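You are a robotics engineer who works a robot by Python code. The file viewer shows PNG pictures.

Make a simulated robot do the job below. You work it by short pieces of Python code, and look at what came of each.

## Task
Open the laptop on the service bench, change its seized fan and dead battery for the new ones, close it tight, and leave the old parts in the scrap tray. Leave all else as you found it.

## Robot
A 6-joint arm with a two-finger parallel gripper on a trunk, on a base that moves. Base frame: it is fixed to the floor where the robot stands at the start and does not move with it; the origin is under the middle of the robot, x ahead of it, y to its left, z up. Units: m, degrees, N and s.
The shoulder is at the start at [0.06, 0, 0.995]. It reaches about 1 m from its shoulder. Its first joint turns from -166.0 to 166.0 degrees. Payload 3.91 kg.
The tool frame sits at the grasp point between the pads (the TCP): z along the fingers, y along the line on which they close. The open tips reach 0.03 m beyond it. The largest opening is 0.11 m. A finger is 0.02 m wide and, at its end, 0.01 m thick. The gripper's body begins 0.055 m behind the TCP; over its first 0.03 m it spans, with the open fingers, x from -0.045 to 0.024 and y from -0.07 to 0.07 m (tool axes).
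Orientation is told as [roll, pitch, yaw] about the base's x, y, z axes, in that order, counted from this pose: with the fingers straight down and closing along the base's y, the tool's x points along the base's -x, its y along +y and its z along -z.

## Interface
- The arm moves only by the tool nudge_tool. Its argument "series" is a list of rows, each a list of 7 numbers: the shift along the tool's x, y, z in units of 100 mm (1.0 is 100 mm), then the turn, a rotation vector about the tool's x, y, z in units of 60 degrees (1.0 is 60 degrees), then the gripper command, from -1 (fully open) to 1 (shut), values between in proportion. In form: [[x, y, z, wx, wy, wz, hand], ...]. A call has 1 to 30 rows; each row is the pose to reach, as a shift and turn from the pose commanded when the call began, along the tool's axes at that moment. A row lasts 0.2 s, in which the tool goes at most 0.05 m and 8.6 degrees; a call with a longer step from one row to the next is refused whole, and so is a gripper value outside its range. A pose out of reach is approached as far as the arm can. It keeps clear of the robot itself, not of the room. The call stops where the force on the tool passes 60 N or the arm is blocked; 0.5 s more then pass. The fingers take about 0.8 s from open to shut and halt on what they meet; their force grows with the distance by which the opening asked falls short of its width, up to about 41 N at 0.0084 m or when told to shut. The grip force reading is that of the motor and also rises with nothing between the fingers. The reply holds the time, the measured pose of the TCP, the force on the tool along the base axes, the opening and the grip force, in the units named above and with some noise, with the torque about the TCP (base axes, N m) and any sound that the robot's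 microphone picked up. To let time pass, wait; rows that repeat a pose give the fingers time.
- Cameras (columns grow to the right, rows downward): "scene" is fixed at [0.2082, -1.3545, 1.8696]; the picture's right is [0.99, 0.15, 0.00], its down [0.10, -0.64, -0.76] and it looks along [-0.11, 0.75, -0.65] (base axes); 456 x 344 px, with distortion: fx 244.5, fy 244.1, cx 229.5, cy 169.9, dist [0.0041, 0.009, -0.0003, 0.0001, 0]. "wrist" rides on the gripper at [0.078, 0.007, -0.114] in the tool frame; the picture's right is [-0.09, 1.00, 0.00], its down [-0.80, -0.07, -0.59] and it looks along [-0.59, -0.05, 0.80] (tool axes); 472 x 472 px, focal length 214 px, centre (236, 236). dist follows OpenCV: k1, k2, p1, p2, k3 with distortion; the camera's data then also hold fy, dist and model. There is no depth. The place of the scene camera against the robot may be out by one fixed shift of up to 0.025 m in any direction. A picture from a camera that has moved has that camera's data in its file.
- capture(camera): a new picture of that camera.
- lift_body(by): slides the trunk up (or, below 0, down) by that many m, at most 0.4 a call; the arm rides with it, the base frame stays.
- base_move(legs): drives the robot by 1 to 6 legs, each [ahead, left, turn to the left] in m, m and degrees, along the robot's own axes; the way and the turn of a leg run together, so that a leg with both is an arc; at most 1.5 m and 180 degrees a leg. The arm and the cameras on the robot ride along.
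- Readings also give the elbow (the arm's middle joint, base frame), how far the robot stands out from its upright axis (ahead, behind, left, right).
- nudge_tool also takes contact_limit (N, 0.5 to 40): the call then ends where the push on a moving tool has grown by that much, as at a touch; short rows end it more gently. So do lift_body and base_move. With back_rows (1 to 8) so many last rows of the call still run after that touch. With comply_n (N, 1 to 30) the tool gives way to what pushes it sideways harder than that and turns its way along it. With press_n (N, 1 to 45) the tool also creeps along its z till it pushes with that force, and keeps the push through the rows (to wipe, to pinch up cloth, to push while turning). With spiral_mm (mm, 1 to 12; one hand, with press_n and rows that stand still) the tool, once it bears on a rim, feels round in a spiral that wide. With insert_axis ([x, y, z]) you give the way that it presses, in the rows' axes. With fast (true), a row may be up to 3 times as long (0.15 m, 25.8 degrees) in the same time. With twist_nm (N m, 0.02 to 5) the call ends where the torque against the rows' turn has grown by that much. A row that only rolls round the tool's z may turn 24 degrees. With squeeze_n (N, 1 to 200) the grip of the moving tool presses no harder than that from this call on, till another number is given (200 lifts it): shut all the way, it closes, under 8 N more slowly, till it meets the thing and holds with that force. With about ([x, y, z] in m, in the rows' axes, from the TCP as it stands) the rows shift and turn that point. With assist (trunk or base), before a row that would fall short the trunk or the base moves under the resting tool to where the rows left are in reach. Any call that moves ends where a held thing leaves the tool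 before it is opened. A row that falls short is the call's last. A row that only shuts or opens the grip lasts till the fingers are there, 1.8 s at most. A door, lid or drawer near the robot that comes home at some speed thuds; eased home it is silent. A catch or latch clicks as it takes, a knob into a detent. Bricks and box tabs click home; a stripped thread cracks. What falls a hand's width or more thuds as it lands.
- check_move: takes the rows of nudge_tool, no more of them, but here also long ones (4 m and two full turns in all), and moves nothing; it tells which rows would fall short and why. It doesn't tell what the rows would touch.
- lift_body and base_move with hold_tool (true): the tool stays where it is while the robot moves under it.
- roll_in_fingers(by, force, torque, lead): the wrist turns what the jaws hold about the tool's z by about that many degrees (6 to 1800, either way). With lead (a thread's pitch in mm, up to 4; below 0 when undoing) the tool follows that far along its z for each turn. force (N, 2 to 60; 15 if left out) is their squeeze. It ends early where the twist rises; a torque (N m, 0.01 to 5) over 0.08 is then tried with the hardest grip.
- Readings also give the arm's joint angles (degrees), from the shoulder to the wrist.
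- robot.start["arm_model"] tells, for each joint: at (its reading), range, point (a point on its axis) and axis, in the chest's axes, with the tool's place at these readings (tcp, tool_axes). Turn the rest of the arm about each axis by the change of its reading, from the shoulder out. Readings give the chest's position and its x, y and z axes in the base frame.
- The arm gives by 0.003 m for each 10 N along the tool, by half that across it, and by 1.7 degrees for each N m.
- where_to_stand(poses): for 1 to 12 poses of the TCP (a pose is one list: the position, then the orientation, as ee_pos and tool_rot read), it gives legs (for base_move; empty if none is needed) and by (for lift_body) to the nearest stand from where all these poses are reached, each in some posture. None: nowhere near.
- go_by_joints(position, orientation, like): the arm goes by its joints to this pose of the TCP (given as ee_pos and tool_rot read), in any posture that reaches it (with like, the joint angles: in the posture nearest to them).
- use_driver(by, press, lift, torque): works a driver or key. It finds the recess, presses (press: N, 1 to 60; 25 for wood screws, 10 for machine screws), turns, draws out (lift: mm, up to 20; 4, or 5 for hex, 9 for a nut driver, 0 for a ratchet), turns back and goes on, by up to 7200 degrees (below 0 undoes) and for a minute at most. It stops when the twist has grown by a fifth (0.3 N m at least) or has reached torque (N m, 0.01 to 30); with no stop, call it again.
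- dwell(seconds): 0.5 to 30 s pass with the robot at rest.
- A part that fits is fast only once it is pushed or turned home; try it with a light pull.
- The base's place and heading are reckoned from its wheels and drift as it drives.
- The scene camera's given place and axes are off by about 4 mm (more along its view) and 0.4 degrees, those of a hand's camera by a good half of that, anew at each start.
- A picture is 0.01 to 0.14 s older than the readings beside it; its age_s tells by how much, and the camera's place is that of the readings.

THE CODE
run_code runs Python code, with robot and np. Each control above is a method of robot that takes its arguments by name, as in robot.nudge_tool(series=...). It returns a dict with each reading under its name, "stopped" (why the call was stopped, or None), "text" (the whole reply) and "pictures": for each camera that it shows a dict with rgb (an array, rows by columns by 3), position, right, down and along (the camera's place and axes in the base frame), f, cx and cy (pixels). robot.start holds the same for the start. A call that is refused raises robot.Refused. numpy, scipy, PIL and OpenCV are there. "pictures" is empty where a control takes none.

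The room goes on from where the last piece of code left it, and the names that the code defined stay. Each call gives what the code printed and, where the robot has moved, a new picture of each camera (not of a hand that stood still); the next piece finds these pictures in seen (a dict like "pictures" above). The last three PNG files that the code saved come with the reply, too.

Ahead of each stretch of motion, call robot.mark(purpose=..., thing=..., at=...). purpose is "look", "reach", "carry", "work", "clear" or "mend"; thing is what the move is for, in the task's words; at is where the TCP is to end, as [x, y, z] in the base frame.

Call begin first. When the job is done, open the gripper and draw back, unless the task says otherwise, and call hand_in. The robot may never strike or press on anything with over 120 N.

Request:
begin()

```text
The code runs in /workdir/runs/start0.
time_s: 0.0
ee_pos: [0.2587, 0.4028, 0.9511]
tool_rot: [-0.1, -0.1, -0.1]
contact_force: [-0.1, -0.6, 0.6]
ft_torque: [0.0, -0.01, -0.03]
grip_width: 0.1099
gripper_force: 0.2
joint angles: [-72.0, 29.4, 0.0, 93.4, 0.0, 57.1, 72.0]
elbow: [0.1136, 0.1605, 1.3937]
trunk travel left (down, up): [-0.41, 0.13]
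robot x, y, heading: [0.0014, 0.003, 0.1]
stands out: [0.304, 0.28, 0.476, 0.28]
chest position: [0.0009, 0.0012, 0.995]
chest axes: [[1.0, 0.0, 0.0], [0.0, 1.0, -0.0014], [0.0, 0.0014, 1.0]]
at 0 s; pictures: scene, wrist
```

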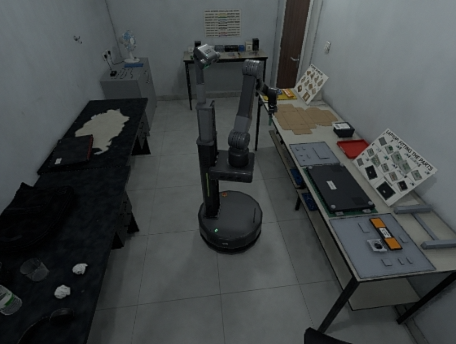

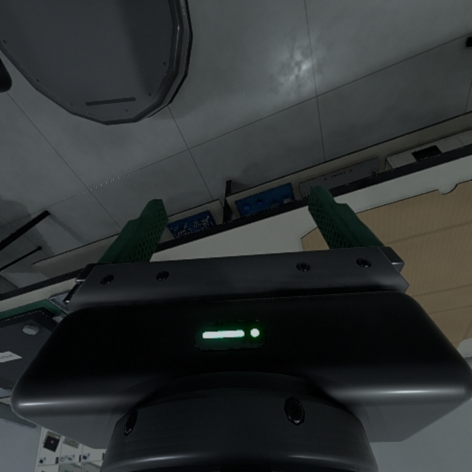

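```python
import numpy as np, cv2
from PIL import Image
s=robot.start
print(s.keys())
for k,v in s.items():
    if k not in('pictures','text'): print(k,v)
for c,p in s['pictures'].items():
    print(c,{k:v for k,v in p.items() if k!='rgb'})
im=s['pictures']['scene']['rgb']
def enh(im,g=0.6):
    return (255*(im/255.)**g).astype(np.uint8)
Image.fromarray(enh(im)).resize((1368,1032),Image.LANCZOS).save('a.png')
Image.fromarray(enh(im[60:300,250:456])).resize((1030,1200),Image.LANCZOS).save('b.png')
```

```text
dict_keys(['stopped', 'text', 'time_s', 'ee_pos', 'tool_rot', 'contact_force', 'ft_torque', 'grip_width', 'gripper_force', 'joint angles', 'elbow', 'trunk travel left (down, up)', 'robot x, y, heading', 'stands out', 'chest position', 'chest axes', 'pictures', 'arm_model'])
stopped None
time_s 0.0
ee_pos [0.2587, 0.4028, 0.9511]
tool_rot [-0.1, -0.1, -0.1]
contact_force [-0.1, -0.6, 0.6]
ft_torque [0.0, -0.01, -0.03]
grip_width 0.1099
gripper_force 0.2
joint angles [-72.0, 29.4, 0.0, 93.4, 0.0, 57.1, 72.0]
elbow [0.1136, 0.1605, 1.3937]
trunk travel left (down, up) [-0.41, 0.13]
robot x, y, heading [0.0014, 0.003, 0.1]
stands out [0.304, 0.28, 0.476, 0.28]
chest position [0.0009, 0.0012, 0.995]
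chest axes [[1.0, 0.0, 0.0], [0.0, 1.0, -0.0014], [0.0, 0.0014, 1.0]]
arm_model {'at': [-71.99, 29.43, 0.0, 93.44, 0.01, 57.11, 71.98], 'range': [[-164.0, 164.0], [-84.0, 118.0], [0.0, 0.0], [2.0, 152.0], [-164.0, 164.0], [-115.0, 115.0], [-172.0, 172.0]], 'point': [[0.06, -0.0011, -0.1799], [0.06, -0.0014, 0.0001], [0.0796, 0.0588, 0.1126], [0.1118, 0.1576, 0.3994], [0.1334, 0.224, 0.295], [0.2588, 0.3996, 0.1624], [0.2588, 0.3997, 0.0924]], 'axis': [[0.0, 0.0014, -1.0], [-0.951, 0.3092, 0.0004], [0.0, 0.0, 0.0], [-0.951, 0.3092, 0.0004], [0.2597, 0.7995, -0.5416], [-0.951, 0.3093, 0.0005], [0.0001, 0.0018, -1.0]], 'slides': [False, False, False, False, False, False, False], 'tcp': [0.2589, 0.3999, -0.0426], 'tool_axes': [[-1.0, 0.0, -0.0001], [0.0, 1.0, 0.0018], [0.0001, 0.0018, -1.0]]}
scene {'position': array([ 0.2082, -1.3545,  1.8696]), 'right': array([0.9887, 0.1497, 0.    ]), 'down': array([ 0.0973, -0.6426, -0.76  ]), 'along': array([-0.1138,  0.7515, -0.6499]), 'f': 244.5, 'cx': 229.5, 'cy': 169.9, 'fy': 244.1, 'dist': array([ 0.0041,  0.009 , -0.0003,  0.0001,  0.    ]), 'model': 'radial', 'age_s': 0.068}
wrist {'position': array([0.1814, 0.4096, 1.0626]), 'right': array([ 0.0866,  0.9962, -0.0024]), 'down': array([ 0.8003, -0.0681,  0.5959]), 'along': array([ 0.5934, -0.0535, -0.8031]), 'f': 213.9, 'cx': 236.0, 'cy': 236.0, 'age_s': 0.027}
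at 0 s; pictures: a.png, b.png
```

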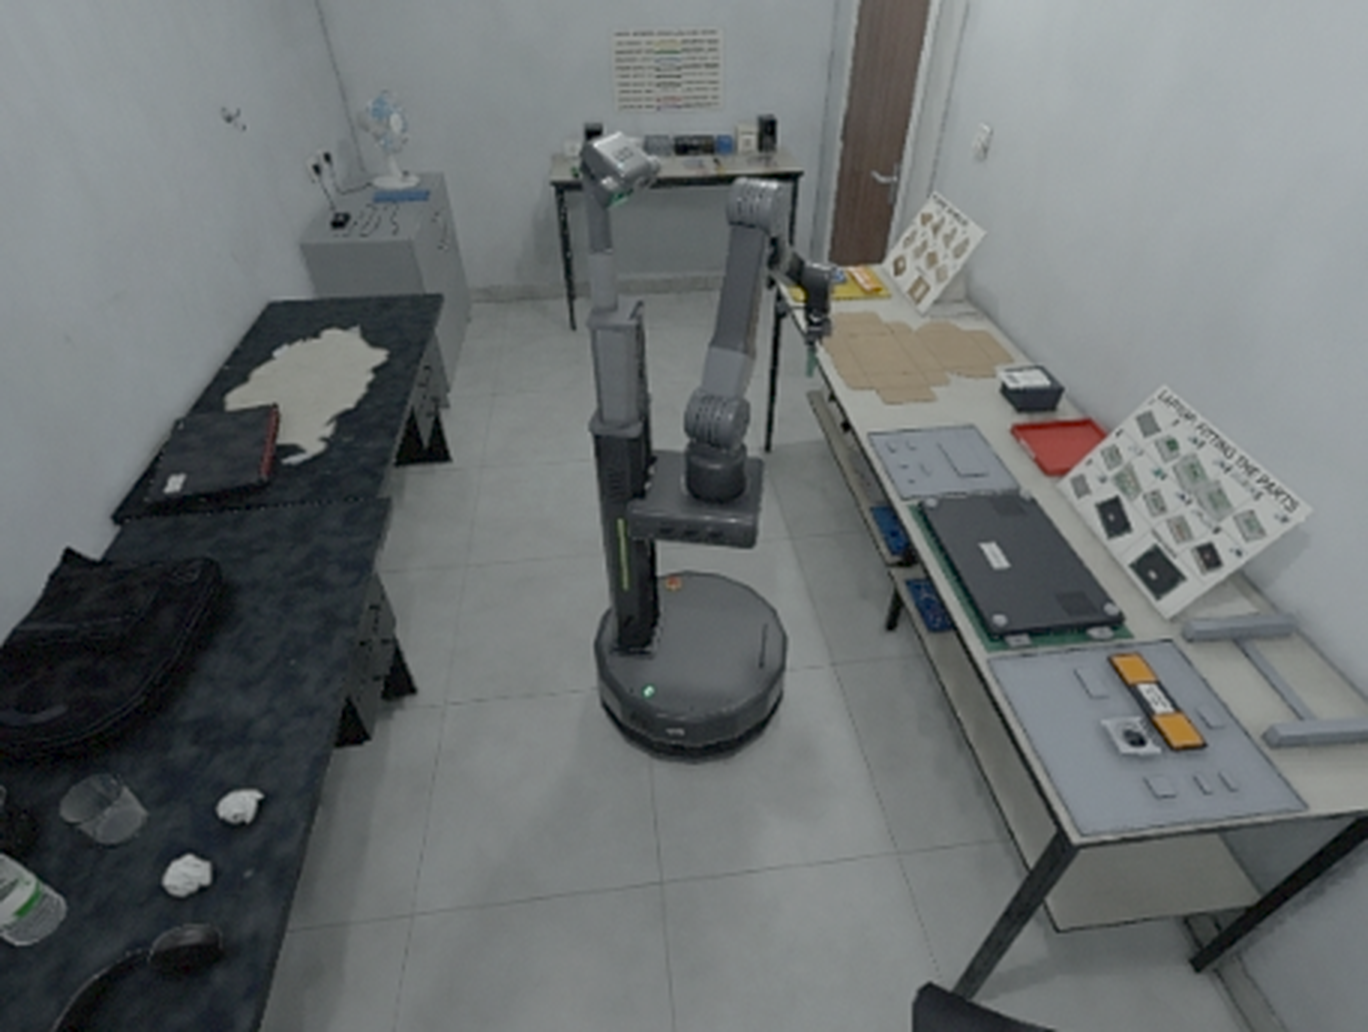

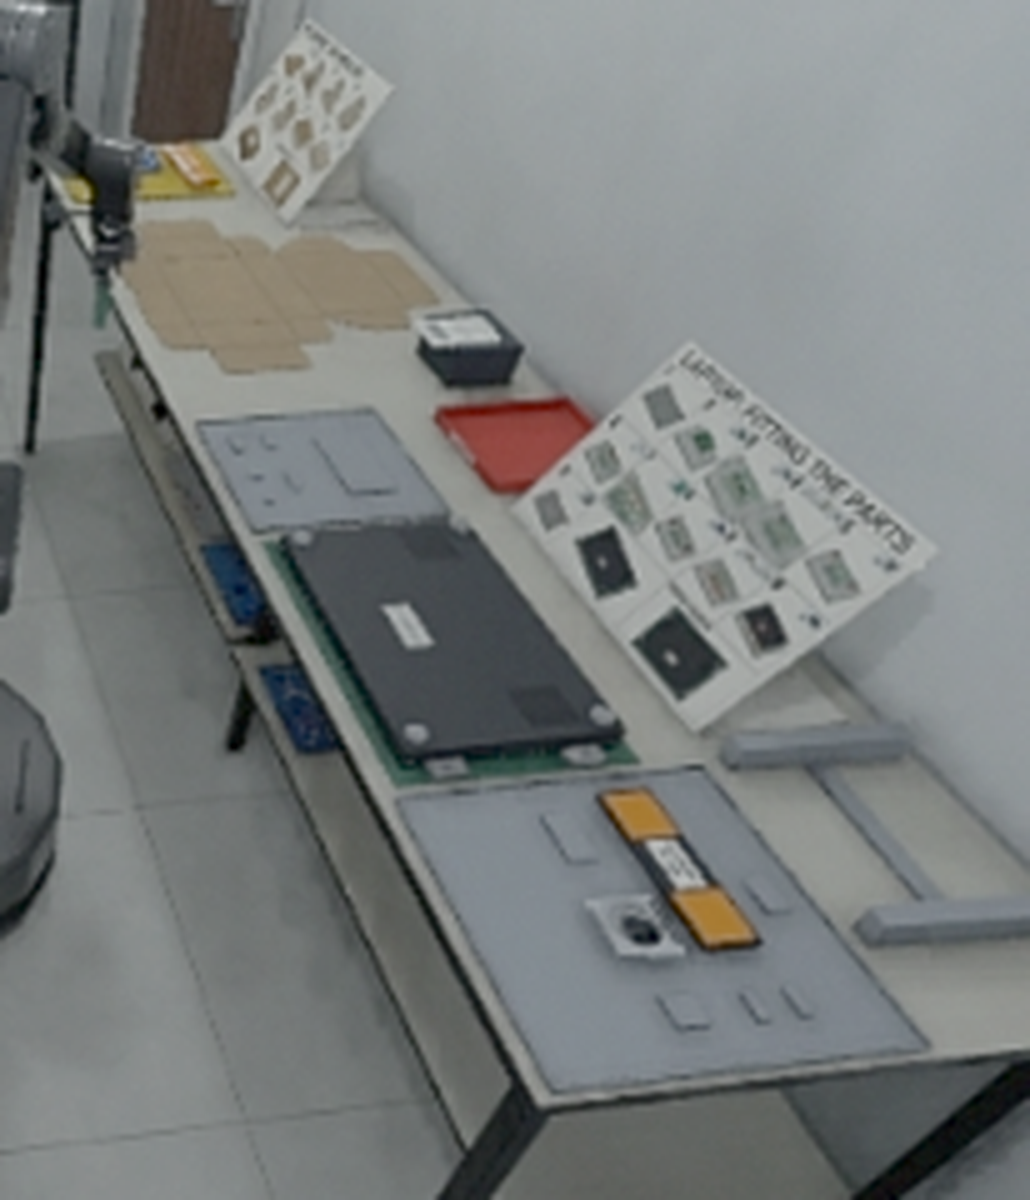

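```python
from scipy.spatial.transform import Rotation as Rot
def grab(cam,n=8):
    ps=[robot.capture(camera=cam)['pictures'][cam] for _ in range(n)]
    p=dict(ps[-1]); p['rgb']=np.mean([q['rgb'].astype(float) for q in ps],0)
    for k in('position','right','down','along'):
        p[k]=np.mean([q[k] for q in ps],0)
    return p
def ray(p,u,v):
    x=(u-p['cx'])/p['f']; y=(v-p['cy'])/p.get('fy',p['f'])
    if 'dist' in p:
        x,y=cv2.undistortPoints(np.array([[[x,y]]],float),np.eye(3),np.array(p['dist']))[0,0]
    d=x*np.array(p['right'])+y*np.array(p['down'])+np.array(p['along'])
    return d/np.linalg.norm(d)
def onz(p,u,v,z):
    d=ray(p,u,v); o=np.array(p['position']); return o+d*(z-o[2])/d[2]
def proj(p,X):
    X=np.asarray(X,float); d=X-np.array(p['position'])
    x=d@p['right']/(d@p['along']); y=d@p['down']/(d@p['along'])
    if 'dist' in p:
        k=p['dist']; r2=x*x+y*y; s=1+k[0]*r2+k[1]*r2*r2
        x,y=x*s+2*k[2]*x*y+k[3]*(r2+2*x*x), y*s+k[2]*(r2+2*y*y)+2*k[3]*x*y
    return np.stack([p['cx']+p['f']*x,p['cy']+p.get('fy',p['f'])*y],-1)
def tri(obs):
    A=np.zeros((3,3));b=np.zeros(3)
    for p,u,v in obs:
        d=ray(p,u,v);M=np.eye(3)-np.outer(d,d);A+=M;b+=M@np.array(p['position'])
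    X=np.linalg.solve(A,b)
    return X,[np.round(proj(p,X)-[u,v],1) for p,u,v in obs]
def crop(p,x0,y0,x1,y1,k,name,g=0.6,ticks=True):
    im=p['rgb'] if isinstance(p,dict) else p
    c=(255*(np.clip(im[y0:y1,x0:x1],0,255)/255.)**g).astype(np.uint8)
    c=cv2.resize(c,None,fx=k,fy=k,interpolation=cv2.INTER_CUBIC)
    if ticks:
        st=10 if k>=5 else 20
        for x in range((x0//st+1)*st,x1,st):
            X=int((x-x0+.5)*k); cv2.line(c,(X,0),(X,8),(255,255,0),1); cv2.putText(c,str(x),(X-12,20),0,.38,(255,255,0),1)
        for y in range((y0//st+1)*st,y1,st):
            Y=int((y-y0+.5)*k); cv2.line(c,(0,Y),(8,Y),(255,255,0),1); cv2.putText(c,str(y),(10,Y+4),0,.38,(255,255,0),1)
    Image.fromarray(c).save(name)
S0=grab('scene',16); W0=grab('wrist',8)
print(robot.capture(camera='scene')['time_s'])
crop(S0,280,110,456,290,7,'a.png')
crop(W0,0,0,472,472,2.5,'b.png')
crop(S0,340,120,445,215,12,'c.png',g=0.9)
```

```text
Traceback (most recent call last):
  File "code2", line 42, in <module>
    print(robot.capture(camera='scene')['time_s'])
          ~~~~~~~~~~~~~~~~~~~~~~~~~~~~~^^^^^^^^^^
KeyError: 'time_s'
at 0 s; pictures: none, as the robot has not moved
```

```python
crop(S0,280,110,456,290,7,'a.png')
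crop(W0,0,0,472,472,2.5,'b.png')
crop(S0,340,120,445,215,12,'c.png',g=0.9)
```

```text
at 0 s; pictures: a.png, b.png, c.png
```

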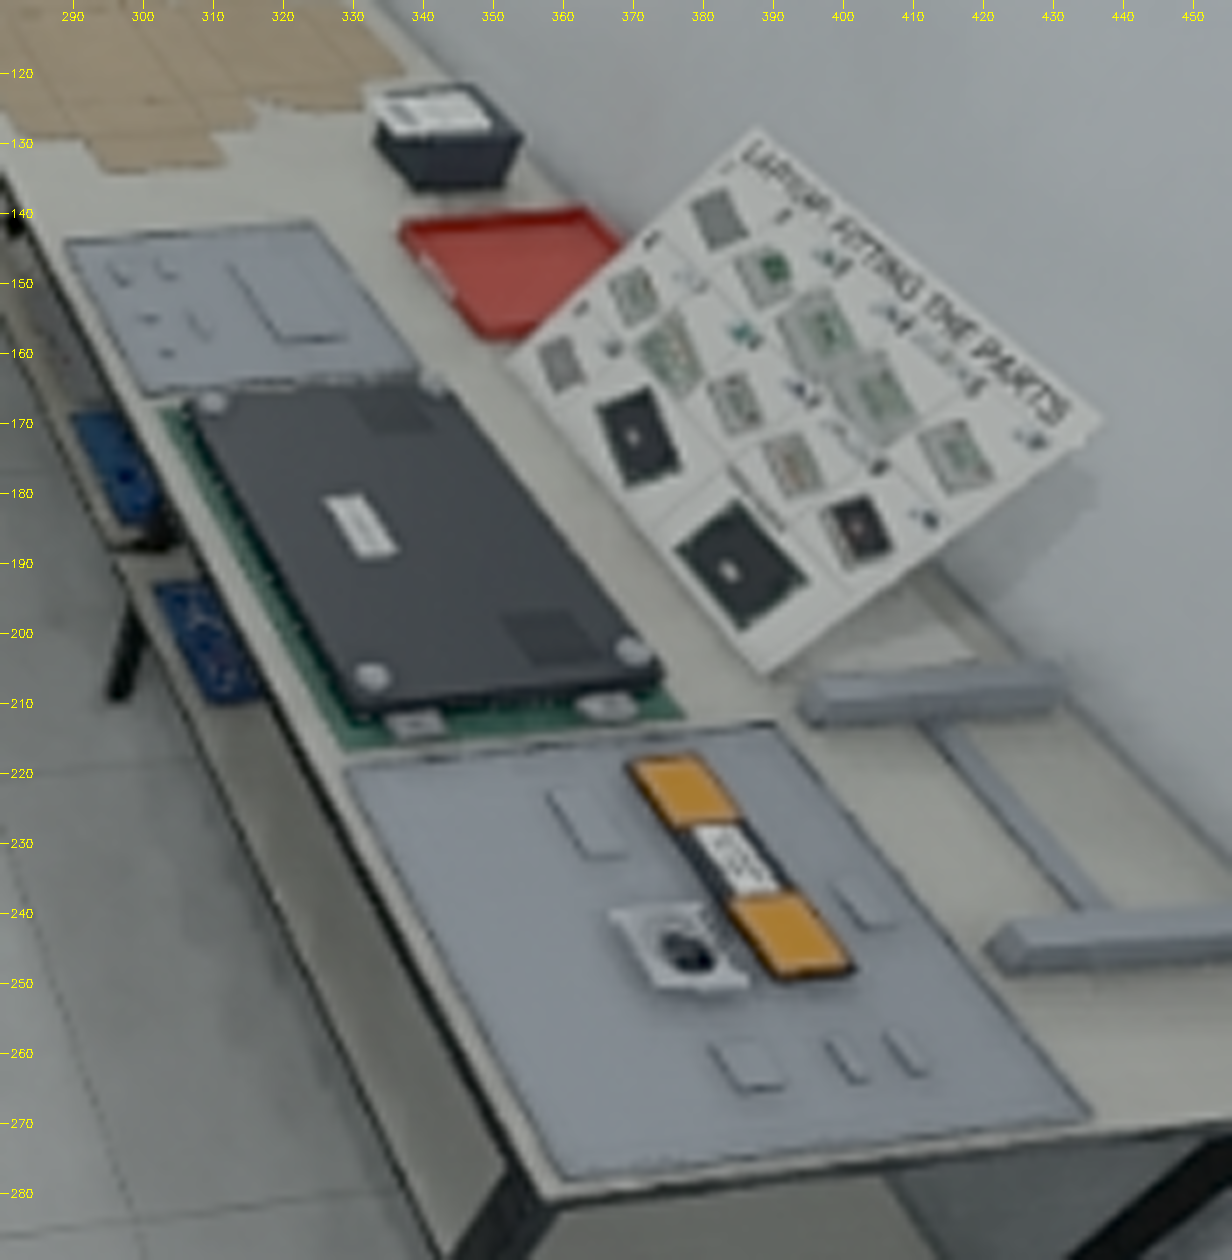

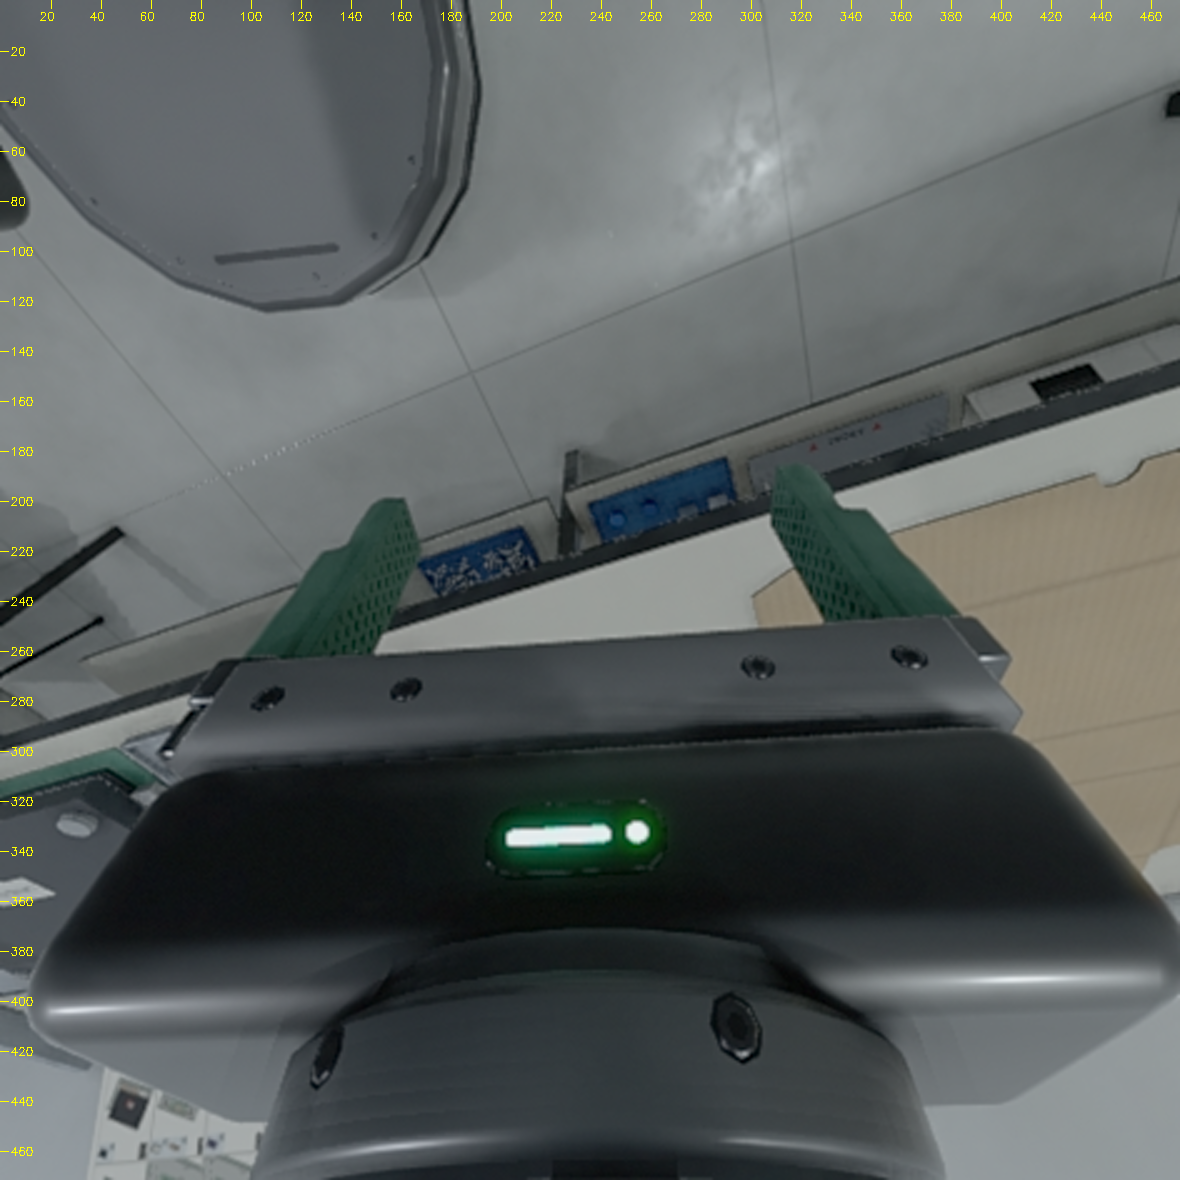

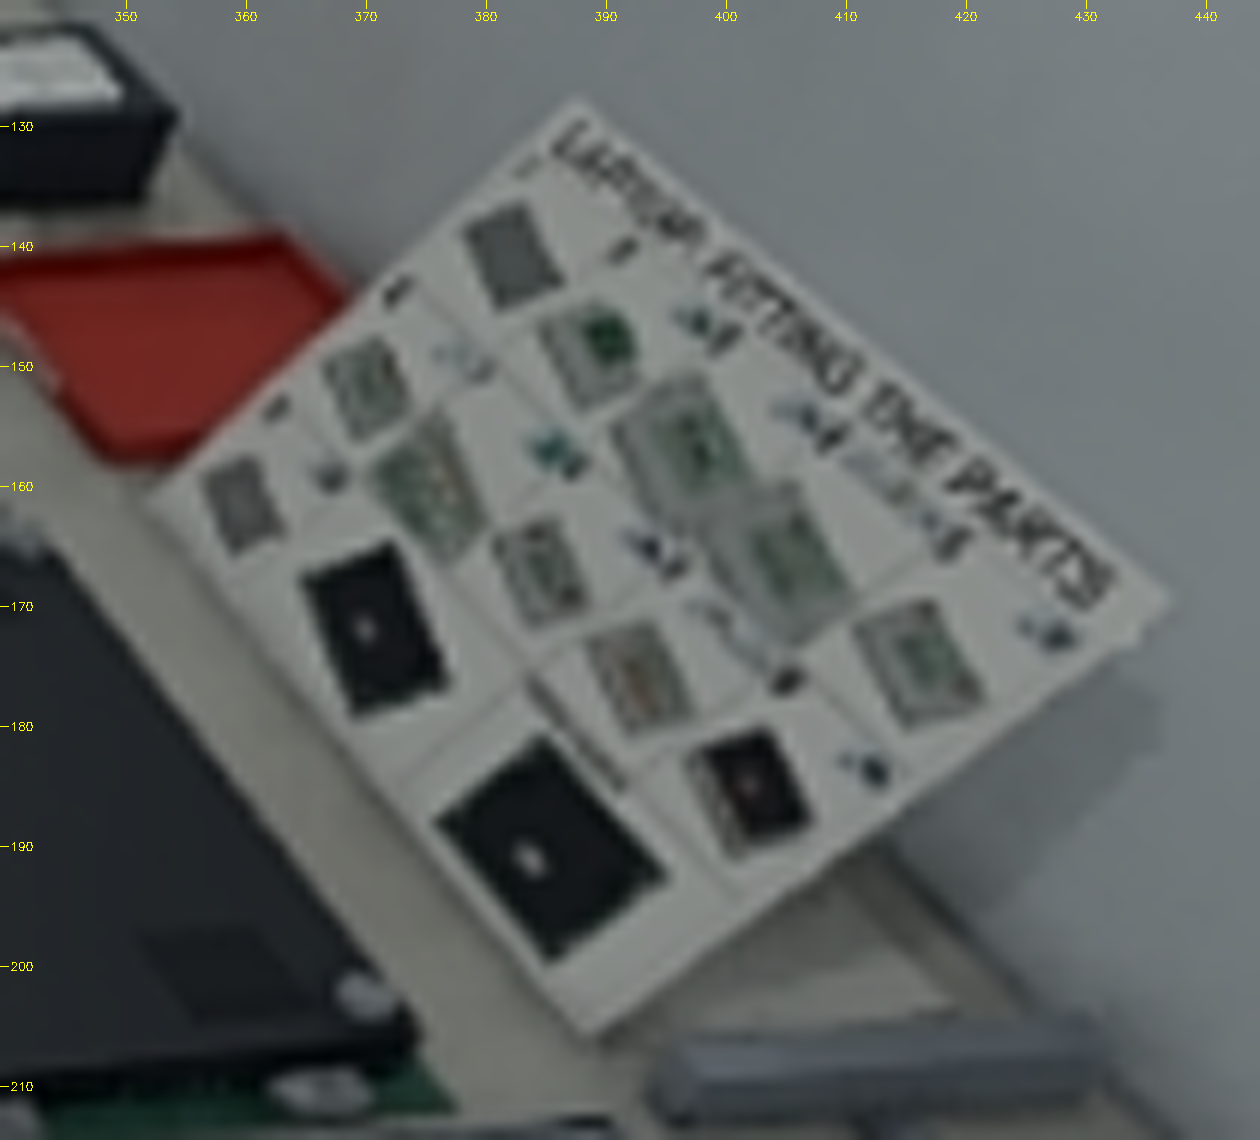

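```python
print(tri([(S0,310,167),(W0,30,329.5)]))
print(tri([(S0,300,166.3),(W0,48.5,298.5)]))
print(tri([(S0,331,184.5),(W0,-0,356)]))
z=0.76
for z in (0.74,0.78):
  print(z)
  for n,(u,v) in dict(matA=(329,219.5),matB=(390,212.5),matC=(435.5,268.5),matD=(360.5,278),tc=(358,281),gA=(329,216.5),gB=(377.5,212),gC=(302.5,168),m2a=(289,144),m2b=(324,141),m2c=(300,166.3),trayA=(337,143),trayB=(363,140.5),trayC=(349,158),boardA=(352,161),boardB=(388.5,206),fan=(376,245),bat=(385,233),rail1=(395,212),rail2=(422,247)).items():
    print(n,np.round(onz(S0,u,v,z),3))
```

```text
(array([ 0.55108673, -0.04032526,  0.82882372]), [array([ 0.2, -0.1]), array([-0.2, -0.6])])
(array([0.4982739 , 0.00492356, 0.7930323 ]), [array([ 0.5, -0.3]), array([-0.7, -2. ])])
(array([ 0.66064274, -0.19268793,  0.82703951]), [array([-0.1,  0. ]), array([0. , 0.2])])
0.74
matA [ 0.641 -0.397  0.74 ]
matB [ 1.002 -0.289  0.74 ]
matC [ 1.096 -0.621  0.74 ]
matD [ 0.732 -0.726  0.74 ]
tc [ 0.717 -0.743  0.74 ]
gA [ 0.644 -0.374  0.74 ]
gB [ 0.931 -0.296  0.74 ]
gC [0.525 0.051 0.74 ]
m2a [0.439 0.344 0.74 ]
m2b [0.725 0.431 0.74 ]
m2c [0.508 0.068 0.74 ]
trayA [0.826 0.417 0.74 ]
trayB [1.043 0.486 0.74 ]
trayC [0.879 0.223 0.74 ]
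boardA [0.893 0.188 0.74 ]
boardB [ 1.01  -0.237  0.74 ]
fan [ 0.856 -0.531  0.74 ]
bat [ 0.926 -0.445  0.74 ]
rail1 [ 1.032 -0.281  0.74 ]
rail2 [ 1.085 -0.507  0.74 ]
0.78
matA [ 0.625 -0.431  0.78 ]
matB [ 0.974 -0.327  0.78 ]
matC [ 1.065 -0.647  0.78 ]
matD [ 0.713 -0.749  0.78 ]
tc [ 0.699 -0.765  0.78 ]
gA [ 0.629 -0.409  0.78 ]
gB [ 0.905 -0.334  0.78 ]
gC [0.514 0.001 0.78 ]
m2a [0.431 0.284 0.78 ]
m2b [0.707 0.368 0.78 ]
m2c [0.498 0.017 0.78 ]
trayA [0.804 0.354 0.78 ]
trayB [1.014 0.421 0.78 ]
trayC [0.855 0.167 0.78 ]
boardA [0.869 0.133 0.78 ]
boardB [ 0.982 -0.277  0.78 ]
fan [ 0.833 -0.56   0.78 ]
bat [ 0.901 -0.477  0.78 ]
rail1 [ 1.003 -0.319  0.78 ]
rail2 [ 1.054 -0.537  0.78 ]
at 0 s; pictures: none, as the robot has not moved
```

```python
TH=np.radians(15.0)
def Bf(th):
    return np.array([[np.cos(th),-np.sin(th),0],[np.sin(th),np.cos(th),0],[0,0,1]])
B=Bf(TH)
def top(p,z,n0,n1,t0,t1,res,name=None,g=0.6,grid=0.05,ret=False,lines=False):
    # picture: up = +n (away from robot), left = +t
    ns=np.arange(n1,n0,-res); ts=np.arange(t1,t0,-res)
    T,N=np.meshgrid(ts,ns)
    X=np.stack([N,T,np.full_like(N,z)],-1)@B.T
    uv=proj(p,X).astype(np.float32)
    behind=((X-p['position'])@p['along'])<=0.01
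    uv[behind]=-100
    im=cv2.remap(np.asarray(p['rgb'],np.float32),uv[...,0],uv[...,1],cv2.INTER_CUBIC)
    c=np.ascontiguousarray((255*(np.clip(im,0,255)/255.)**g).astype(np.uint8))
    if grid:
        for t in np.arange(np.ceil(t0/grid)*grid,t1,grid):
            x=int(round((t1-t)/res)); cv2.line(c,(x,0),(x,c.shape[0] if lines else 8),(255,255,0),1); cv2.putText(c,'%.3g'%round(t,4),(x-16,20),0,.38,(255,255,0),1)
        for n in np.arange(np.ceil(n0/grid)*grid,n1,grid):
            y=int(round((n1-n)/res)); cv2.line(c,(0,y),(c.shape[1] if lines else 8,y),(255,255,0),1); cv2.putText(c,'%.3g'%round(n,4),(10,y+4),0,.38,(255,255,0),1)
    if name: Image.fromarray(c).save(name)
    if ret: return c
top(S0,0.793,0.35,1.25,-1.05,0.45,0.001,'a.png',grid=0.1)
```

```text
at 0 s; pictures: a.png
```

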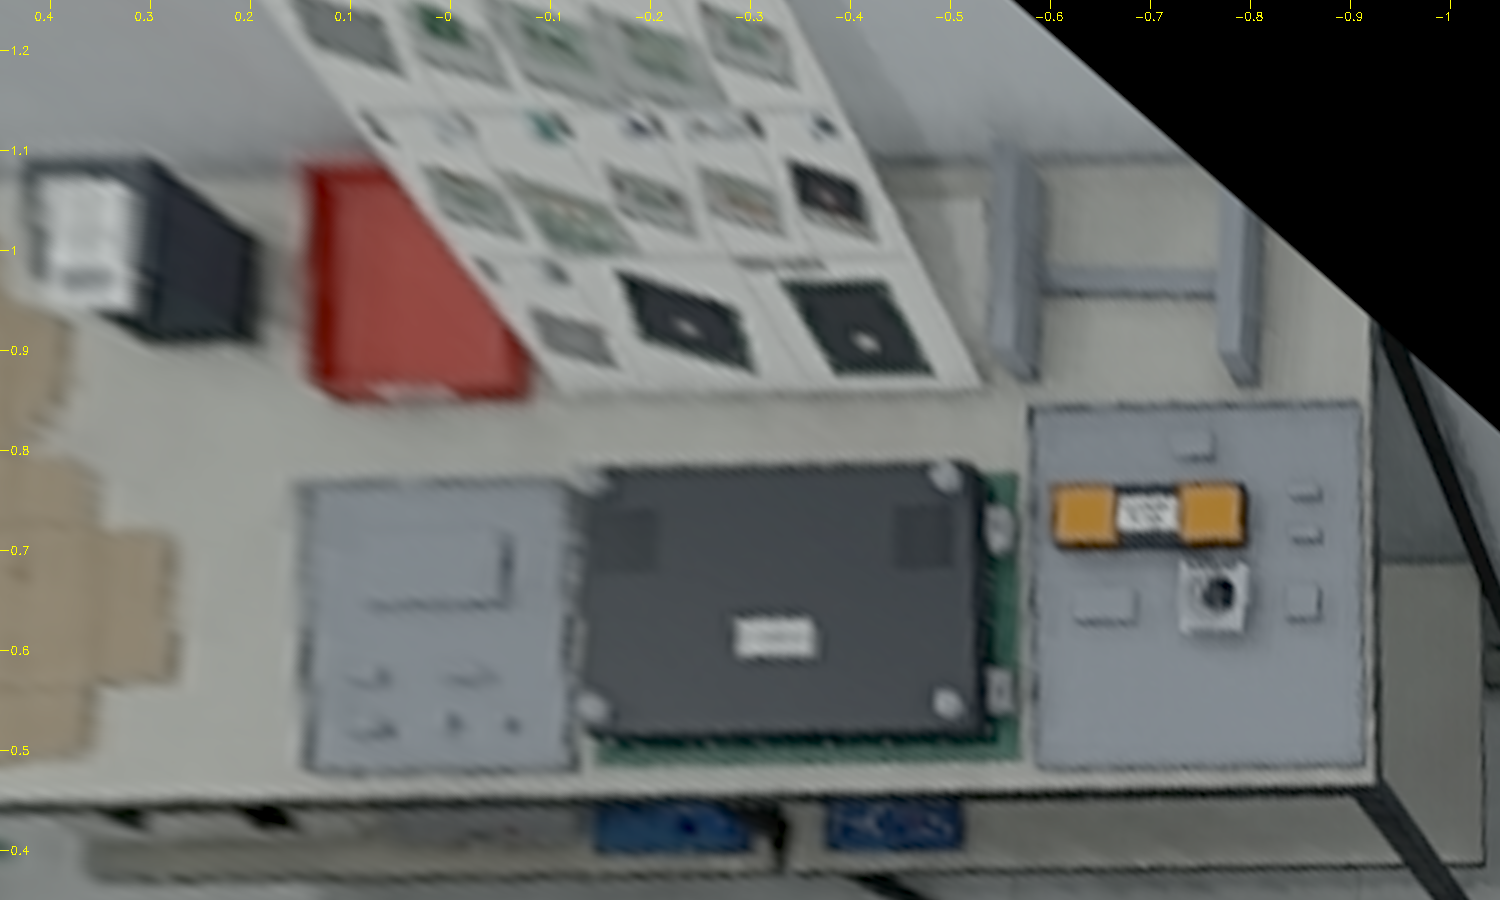

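```python
TH=np.radians(15.75); B=Bf(TH)
R0=np.diag([-1.,1,-1])
def toB(X): return np.asarray(X,float)@B
def frB(X): return B@np.asarray(X,float)
def Rof(r): return Rot.from_euler('xyz',r,degrees=True).as_matrix()@R0
def eul(R): return Rot.from_matrix(R@R0.T).as_euler('xyz',degrees=True)
def RB(yaw=0,pitch=0,roll=0):
    # pitch>0: fingers lean away from the hand's camera side (forward at yaw 0)
    return B@Rot.from_euler('z',yaw,degrees=True).as_matrix()@Rot.from_euler('y',-pitch,degrees=True).as_matrix()@Rot.from_euler('x',roll,degrees=True).as_matrix()@R0
last=robot.start; G=-1.0
def show(r):
    global last
    last=r
    R=Rof(r['tool_rot'])
    print('t',r['time_s'],'B',np.round(toB(r['ee_pos']),4),'rotB',np.round(eul(B.T@R),1),'F',np.round(toB(r['contact_force']),1),'T',np.round(toB(r['ft_torque']),2),'w',r['grip_width'],'gf',r['gripper_force'],'stop',r['stopped'])
    extra=[l for l in r['text'].split('\n') if not any(l.startswith(k) for k in ('time_s','ee_pos','tool_rot','contact_force','ft_torque','grip_width','gripper_force','joint angles','elbow','trunk travel','robot x','stands out','chest'))]
    if extra: print('   ',extra)
    return r
def cur(): return np.array(last['ee_pos'],float),Rof(last['tool_rot'])
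def gw(w): return float(np.clip(1-2*w/0.11,-1,1))
for uv in [(387.5,128),(437,169)]:
    d=toB(ray(S0,*uv)); o=toB(S0['position'])
    for t in (-0.135,-0.555): print(uv,np.round(o+d*(t-o[1])/d[1],3))
for uv in [(352,161),(388.5,206)]: print(np.round(toB(onz(S0,*uv,0.795)),3))
tgt=frB([0.10,-0.39,0]); d=tgt[:2]-np.array([0.0014,0.003]); th=TH-np.radians(0.1)
leg=(Bf(-th/2)[:2,:2]@d)/np.sinc(th/2/np.pi)
print(tgt,leg)
robot.mark(purpose='reach',thing='laptop on the service bench',at=list(frB([0.36,0.01,0.951])))
r=show(robot.base_move(legs=[[leg[0],leg[1],np.degrees(th)]]))
print(r['text'])
```

```text
(387.5, 128) [ 0.999 -0.135  1.057]
(387.5, 128) [ 0.599 -0.555  1.336]
(437, 169) [ 1.582 -0.135  0.653]
(437, 169) [ 0.982 -0.555  1.07 ]
[ 0.858 -0.125  0.795]
[ 0.856 -0.544  0.795]
[ 0.2021073 -0.3482135  0.       ] [ 0.15149195 -0.37643818]
t 2.6 B [0.3525 0.0117 0.9508] rotB [-0.1  0.   1.3] F [0.  1.1 1. ] T [ 0.01  0.02 -0.01] w 0.1099 gf 0.1 stop None
time_s: 2.6
ee_pos: [0.3361, 0.1069, 0.9508]
tool_rot: [-0.1, 0.0, 17.1]
contact_force: [-0.3, 1.1, 1.0]
ft_torque: [0.0, 0.02, -0.01]
grip_width: 0.1099
gripper_force: 0.1
joint angles: [-72.0, 29.5, 0.0, 93.4, 0.0, 57.2, 72.0]
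elbow: [0.2653, -0.1708, 1.3966]
trunk travel left (down, up): [-0.41, 0.13]
robot x, y, heading: [0.2103, -0.3531, 17.1]
stands out: [0.304, 0.28, 0.477, 0.28]
chest position: [0.2074, -0.3527, 0.9946]
chest axes: [[0.9557, 0.2943, 0.0001], [-0.2943, 0.9557, -0.0017], [-0.0006, 0.0016, 1.0]]
at 3 s; pictures: scene, wrist
```

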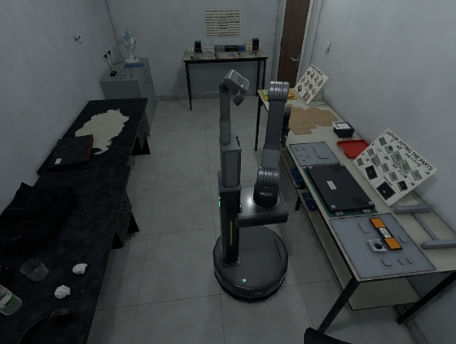

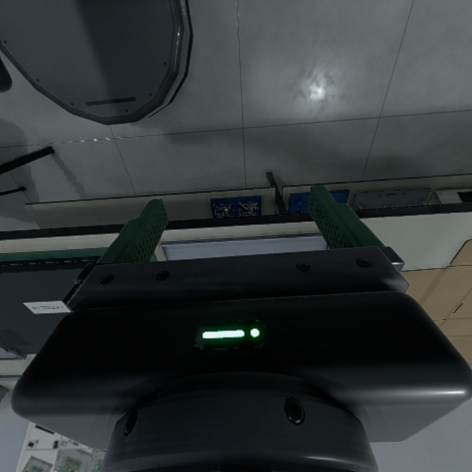

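```python
from scipy.spatial.transform import Slerp
def rows_for(wps,step=0.04,astep=7.5,p0=None,R0_=None,g0=None,ease=True):
    """wps: list of (pos_base, R, grip or None); straight pieces, resampled as one path"""
    if p0 is None: p0,R0_=cur()
    g=G if g0 is None else g0
    rows=[];pp,Rp=p0,R0_
    for w in wps:
        p,R=np.asarray(w[0],float),w[1]; g1=g if len(w)<3 or w[2] is None else w[2]
        st=w[3] if len(w)>3 else step
        rv=Rot.from_matrix(Rp.T@R).as_rotvec()
        n=int(max(1,np.ceil(np.linalg.norm(p-pp)/st-1e-6),np.ceil(np.degrees(np.linalg.norm(rv))/astep-1e-6)))
        for i in range(1,n+1):
            a=i/n
            q=pp+(p-pp)*a; Q=Rp@Rot.from_rotvec(rv*a).as_matrix()
            rows.append(list(R0_.T@(q-p0)*10)+list(np.degrees(Rot.from_matrix(R0_.T@Q).as_rotvec())/60)+[g1])
        pp,Rp,g=p,R,g1
    return [[float(x) for x in r] for r in rows],g
def go(wps,step=0.04,astep=7.5,hold=0,**kw):
    global G
    rows,g=rows_for(wps,step,astep)
    rows+= [rows[-1]]*hold
    assert len(rows)<=30,len(rows)
    r=robot.nudge_tool(series=rows,**kw); G=g
    return show(r)
def chk(wps,step=0.04,astep=7.5):
    rows,g=rows_for(wps,step,astep); r=robot.check_move(series=rows[:30]); print(len(rows),r['text'])
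def P(n,t,z): return frB([n,t,z])
W1=grab('wrist',4)
wps=[(P(0.50,-0.17,1.02),RB(0,0)),(P(0.65,-0.36,1.04),RB(0,0))]
chk(wps)
robot.mark(purpose='look',thing='laptop cover',at=list(wps[-1][0]))
r=go(wps)
W2=grab('wrist',8)
print(toB(W2['position']))
crop(W2,0,0,472,300,3,'a.png')
top(W2,0.822,0.45,0.85,-0.65,-0.1,0.0004,'b.png')
```

```text
14 every row is in reach
t 6.6 B [ 0.6502 -0.3576  1.0404] rotB [-0.2  0.1 -0. ] F [0.2 0.7 0.2] T [ 0.02 -0.01  0.  ] w 0.1099 gf 0.0 stop None
    ["joints allow a turn about the tool's z of: [160.0, -180.0]"]
[ 0.57225512 -0.35267426  1.1525    ]
at 7 s; pictures: scene, wrist, a.png, b.png
```

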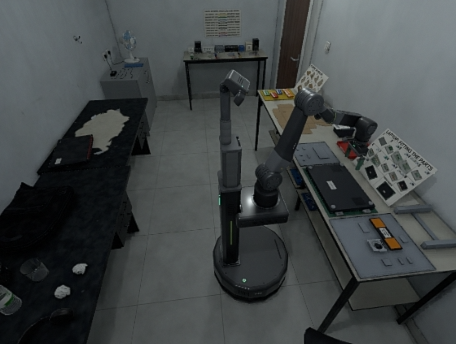

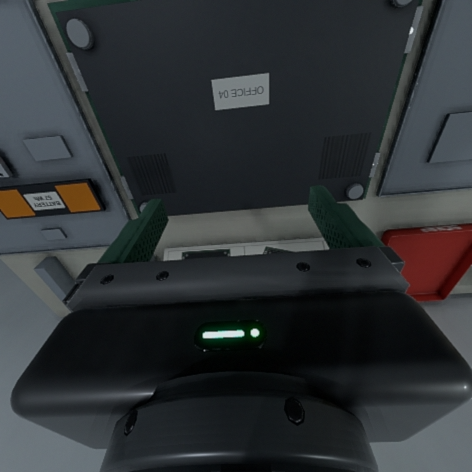

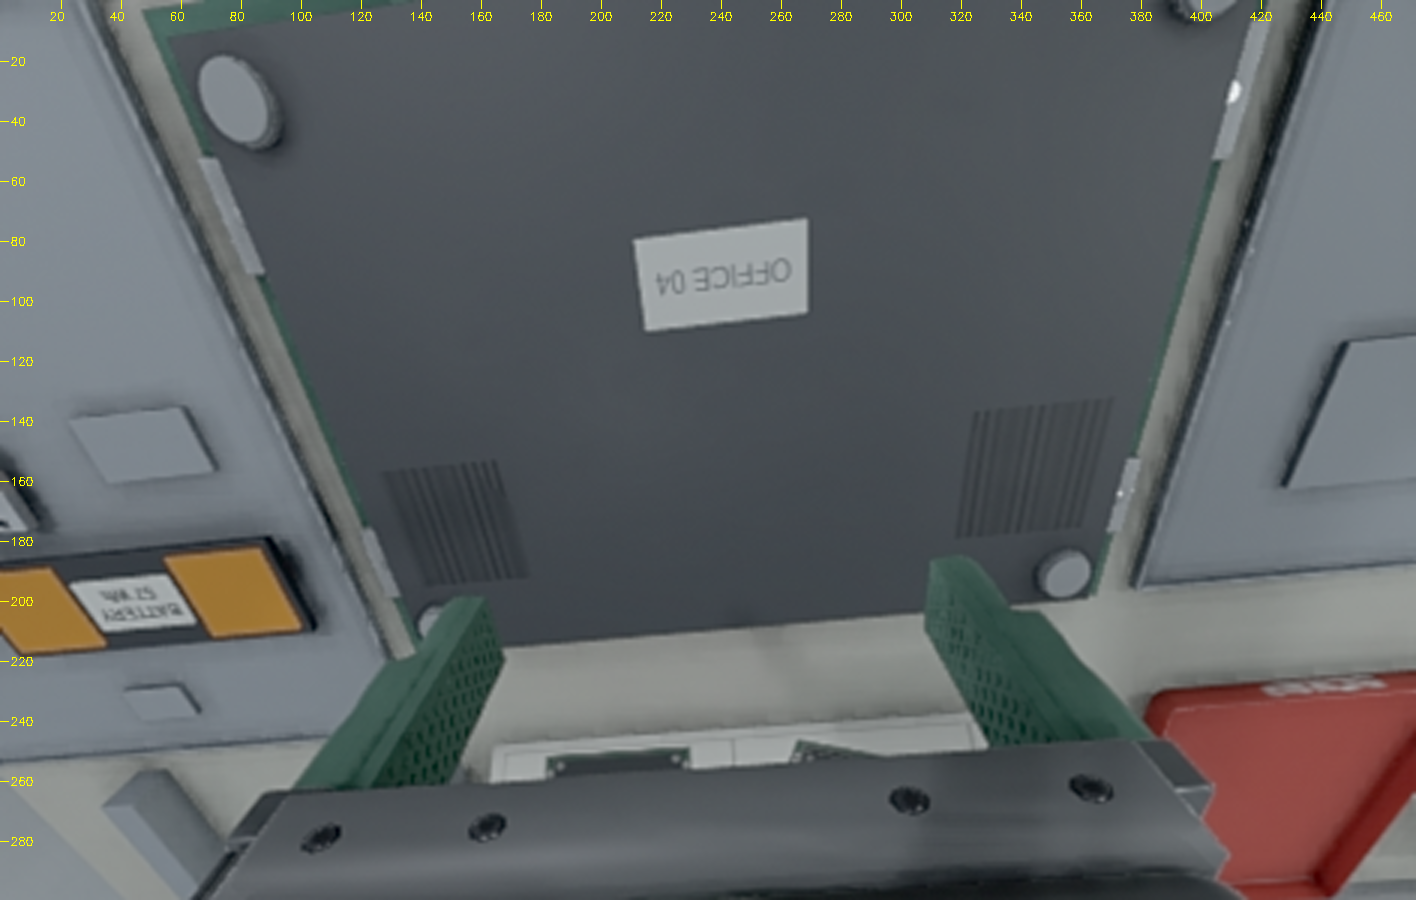

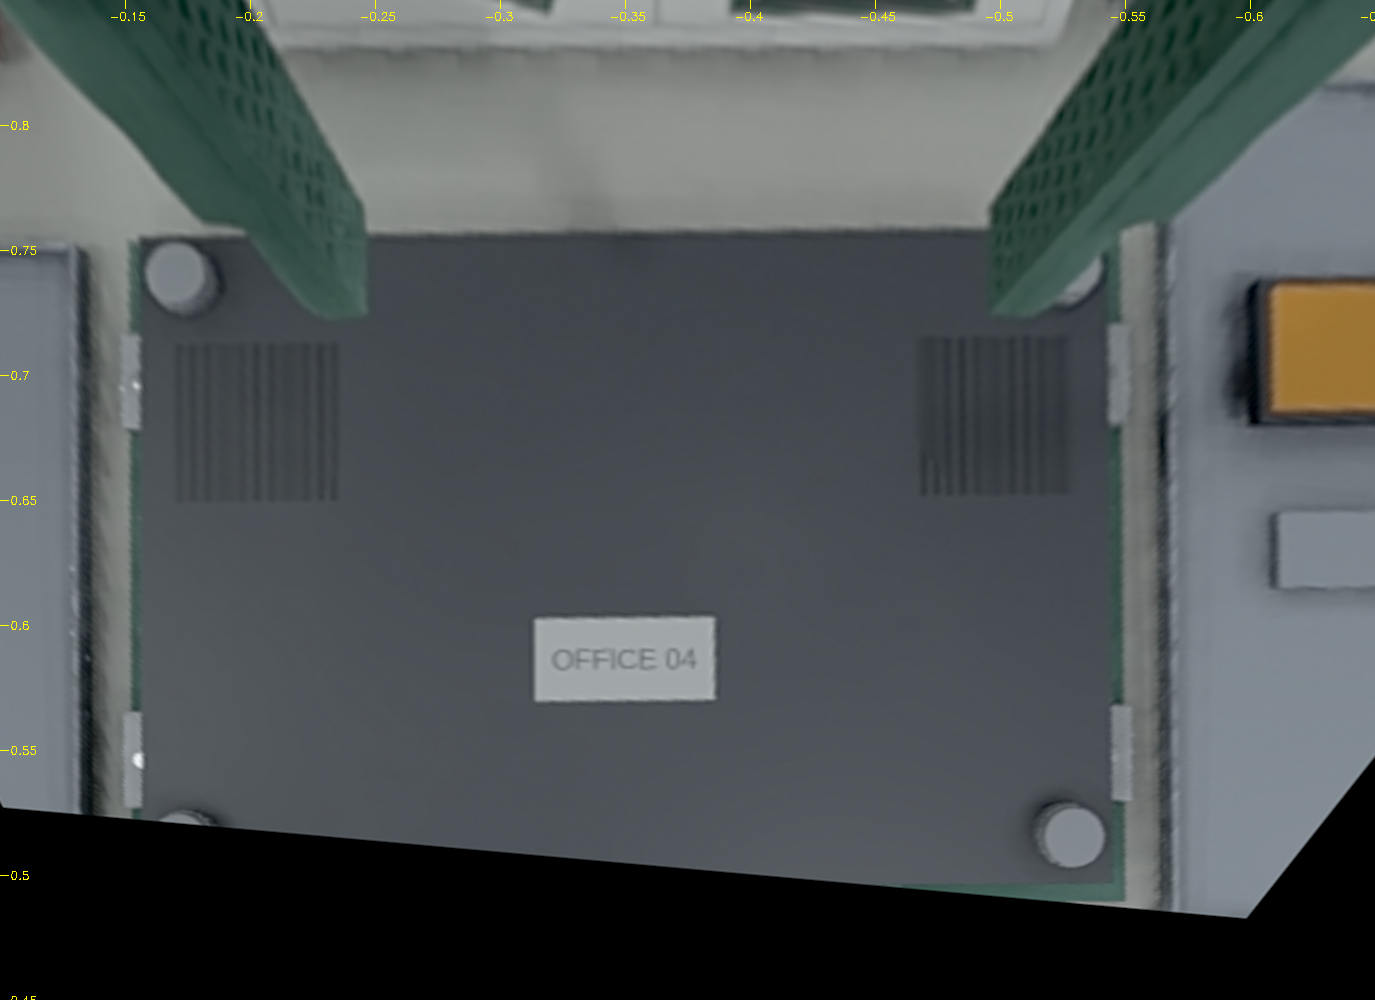

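```python
wps=[(P(0.80,-0.345,1.055),RB(0,58))]
chk(wps)
robot.mark(purpose='look',thing='laptop instruction board',at=list(wps[-1][0]))
r=go(wps)
W3=grab('wrist',12)
print(toB(W3['position']))
im=W3['rgb'][::-1,::-1]
crop(im,0,190,472,472,3,'a.png',g=0.8)
```

```text
8 would fall short: row 7, 8 (row 7: the arm can't take that pose from this posture; short by 0.004 m and 1.0 degrees; the last pose is in reach with the trunk moved by -0.05 m; with assist the robot looks for a place from which the rows are in reach)
t 8.7 B [ 0.7783 -0.3496  1.0538] rotB [  0.3 -49.1  -0.2] F [ 0.7 -0.4 -0.2] T [-0.   -0.01 -0.01] w 0.1099 gf 0.0 stop None
    ["out of reach, approached as far as the arm can: row 7 (row 7: the arm can't take that pose from this posture; short by 0.004 m and 1.0 degrees)", "joints allow a turn about the tool's z of: [110.0, -240.0]"]
[ 0.64129957 -0.34253504  1.0672    ]
at 9 s; pictures: scene, wrist, a.png
```

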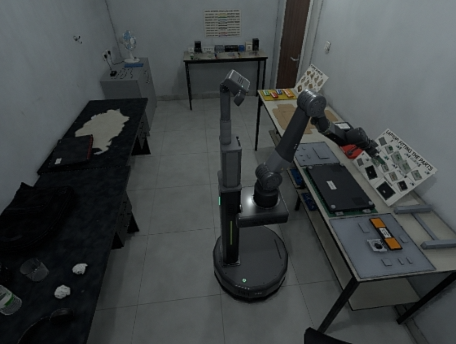

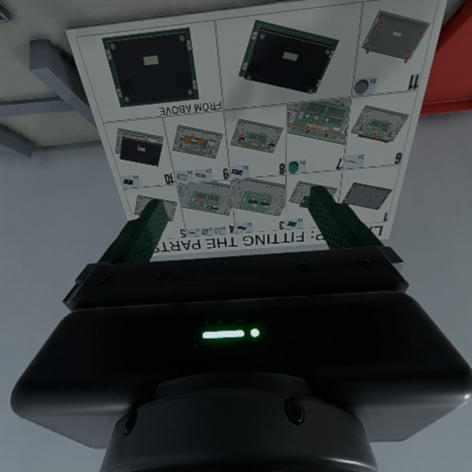

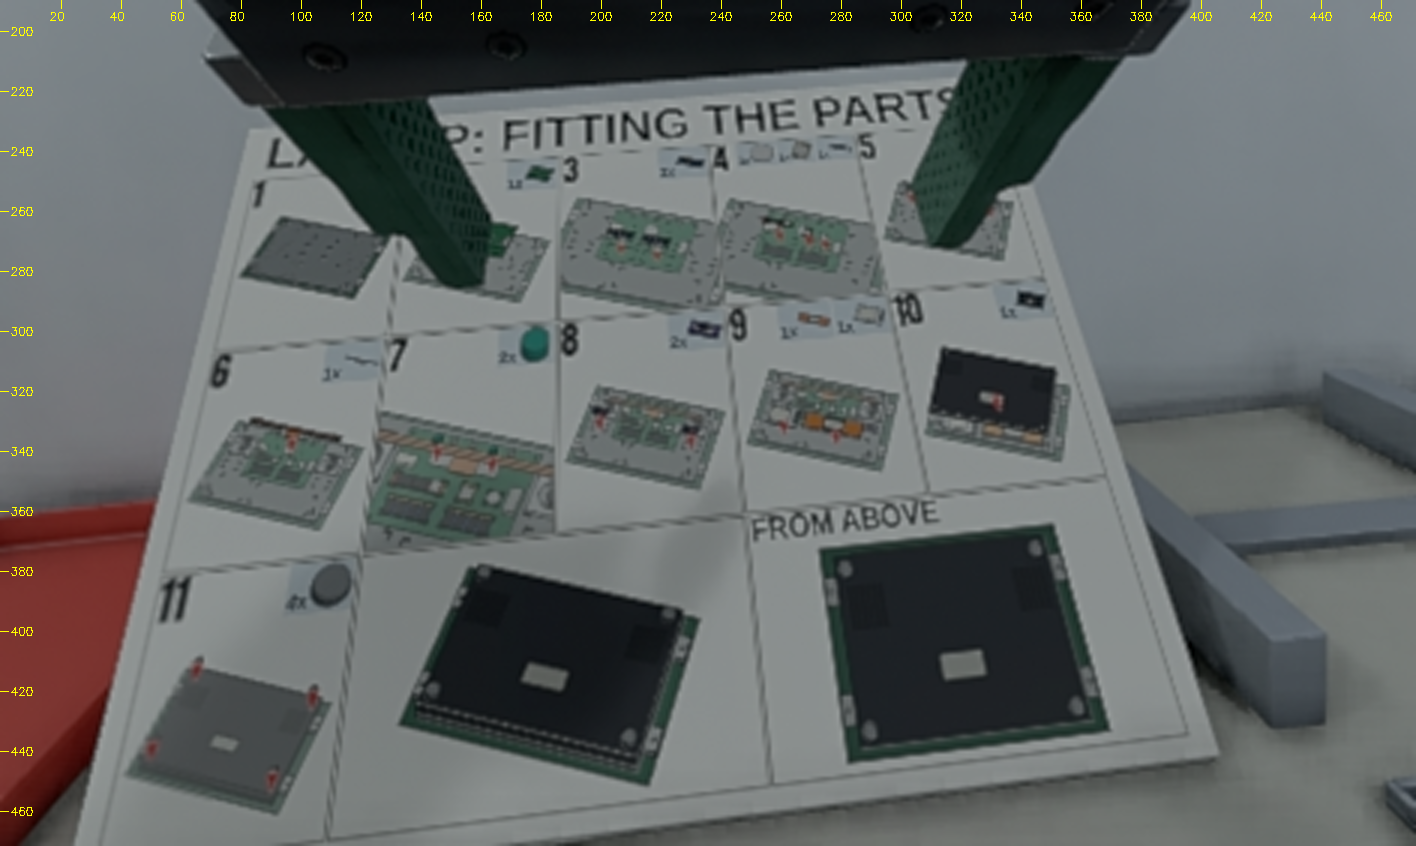

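```python
W3=grab('wrist',24)
im=W3['rgb'][::-1,::-1]
def sharp(im,s=1.0,a=1.0):
    return np.clip(im+a*(im-cv2.GaussianBlur(im,(0,0),s)),0,255)
ims=sharp(np.ascontiguousarray(im))*1.6
crop(ims,50,290,250,385,7,'a.png',g=0.9)
crop(ims,180,225,380,360,7,'b.png',g=0.9)
crop(ims,30,365,250,472,6,'c.png',g=0.7)
```

```text
at 9 s; pictures: a.png, b.png, c.png
```

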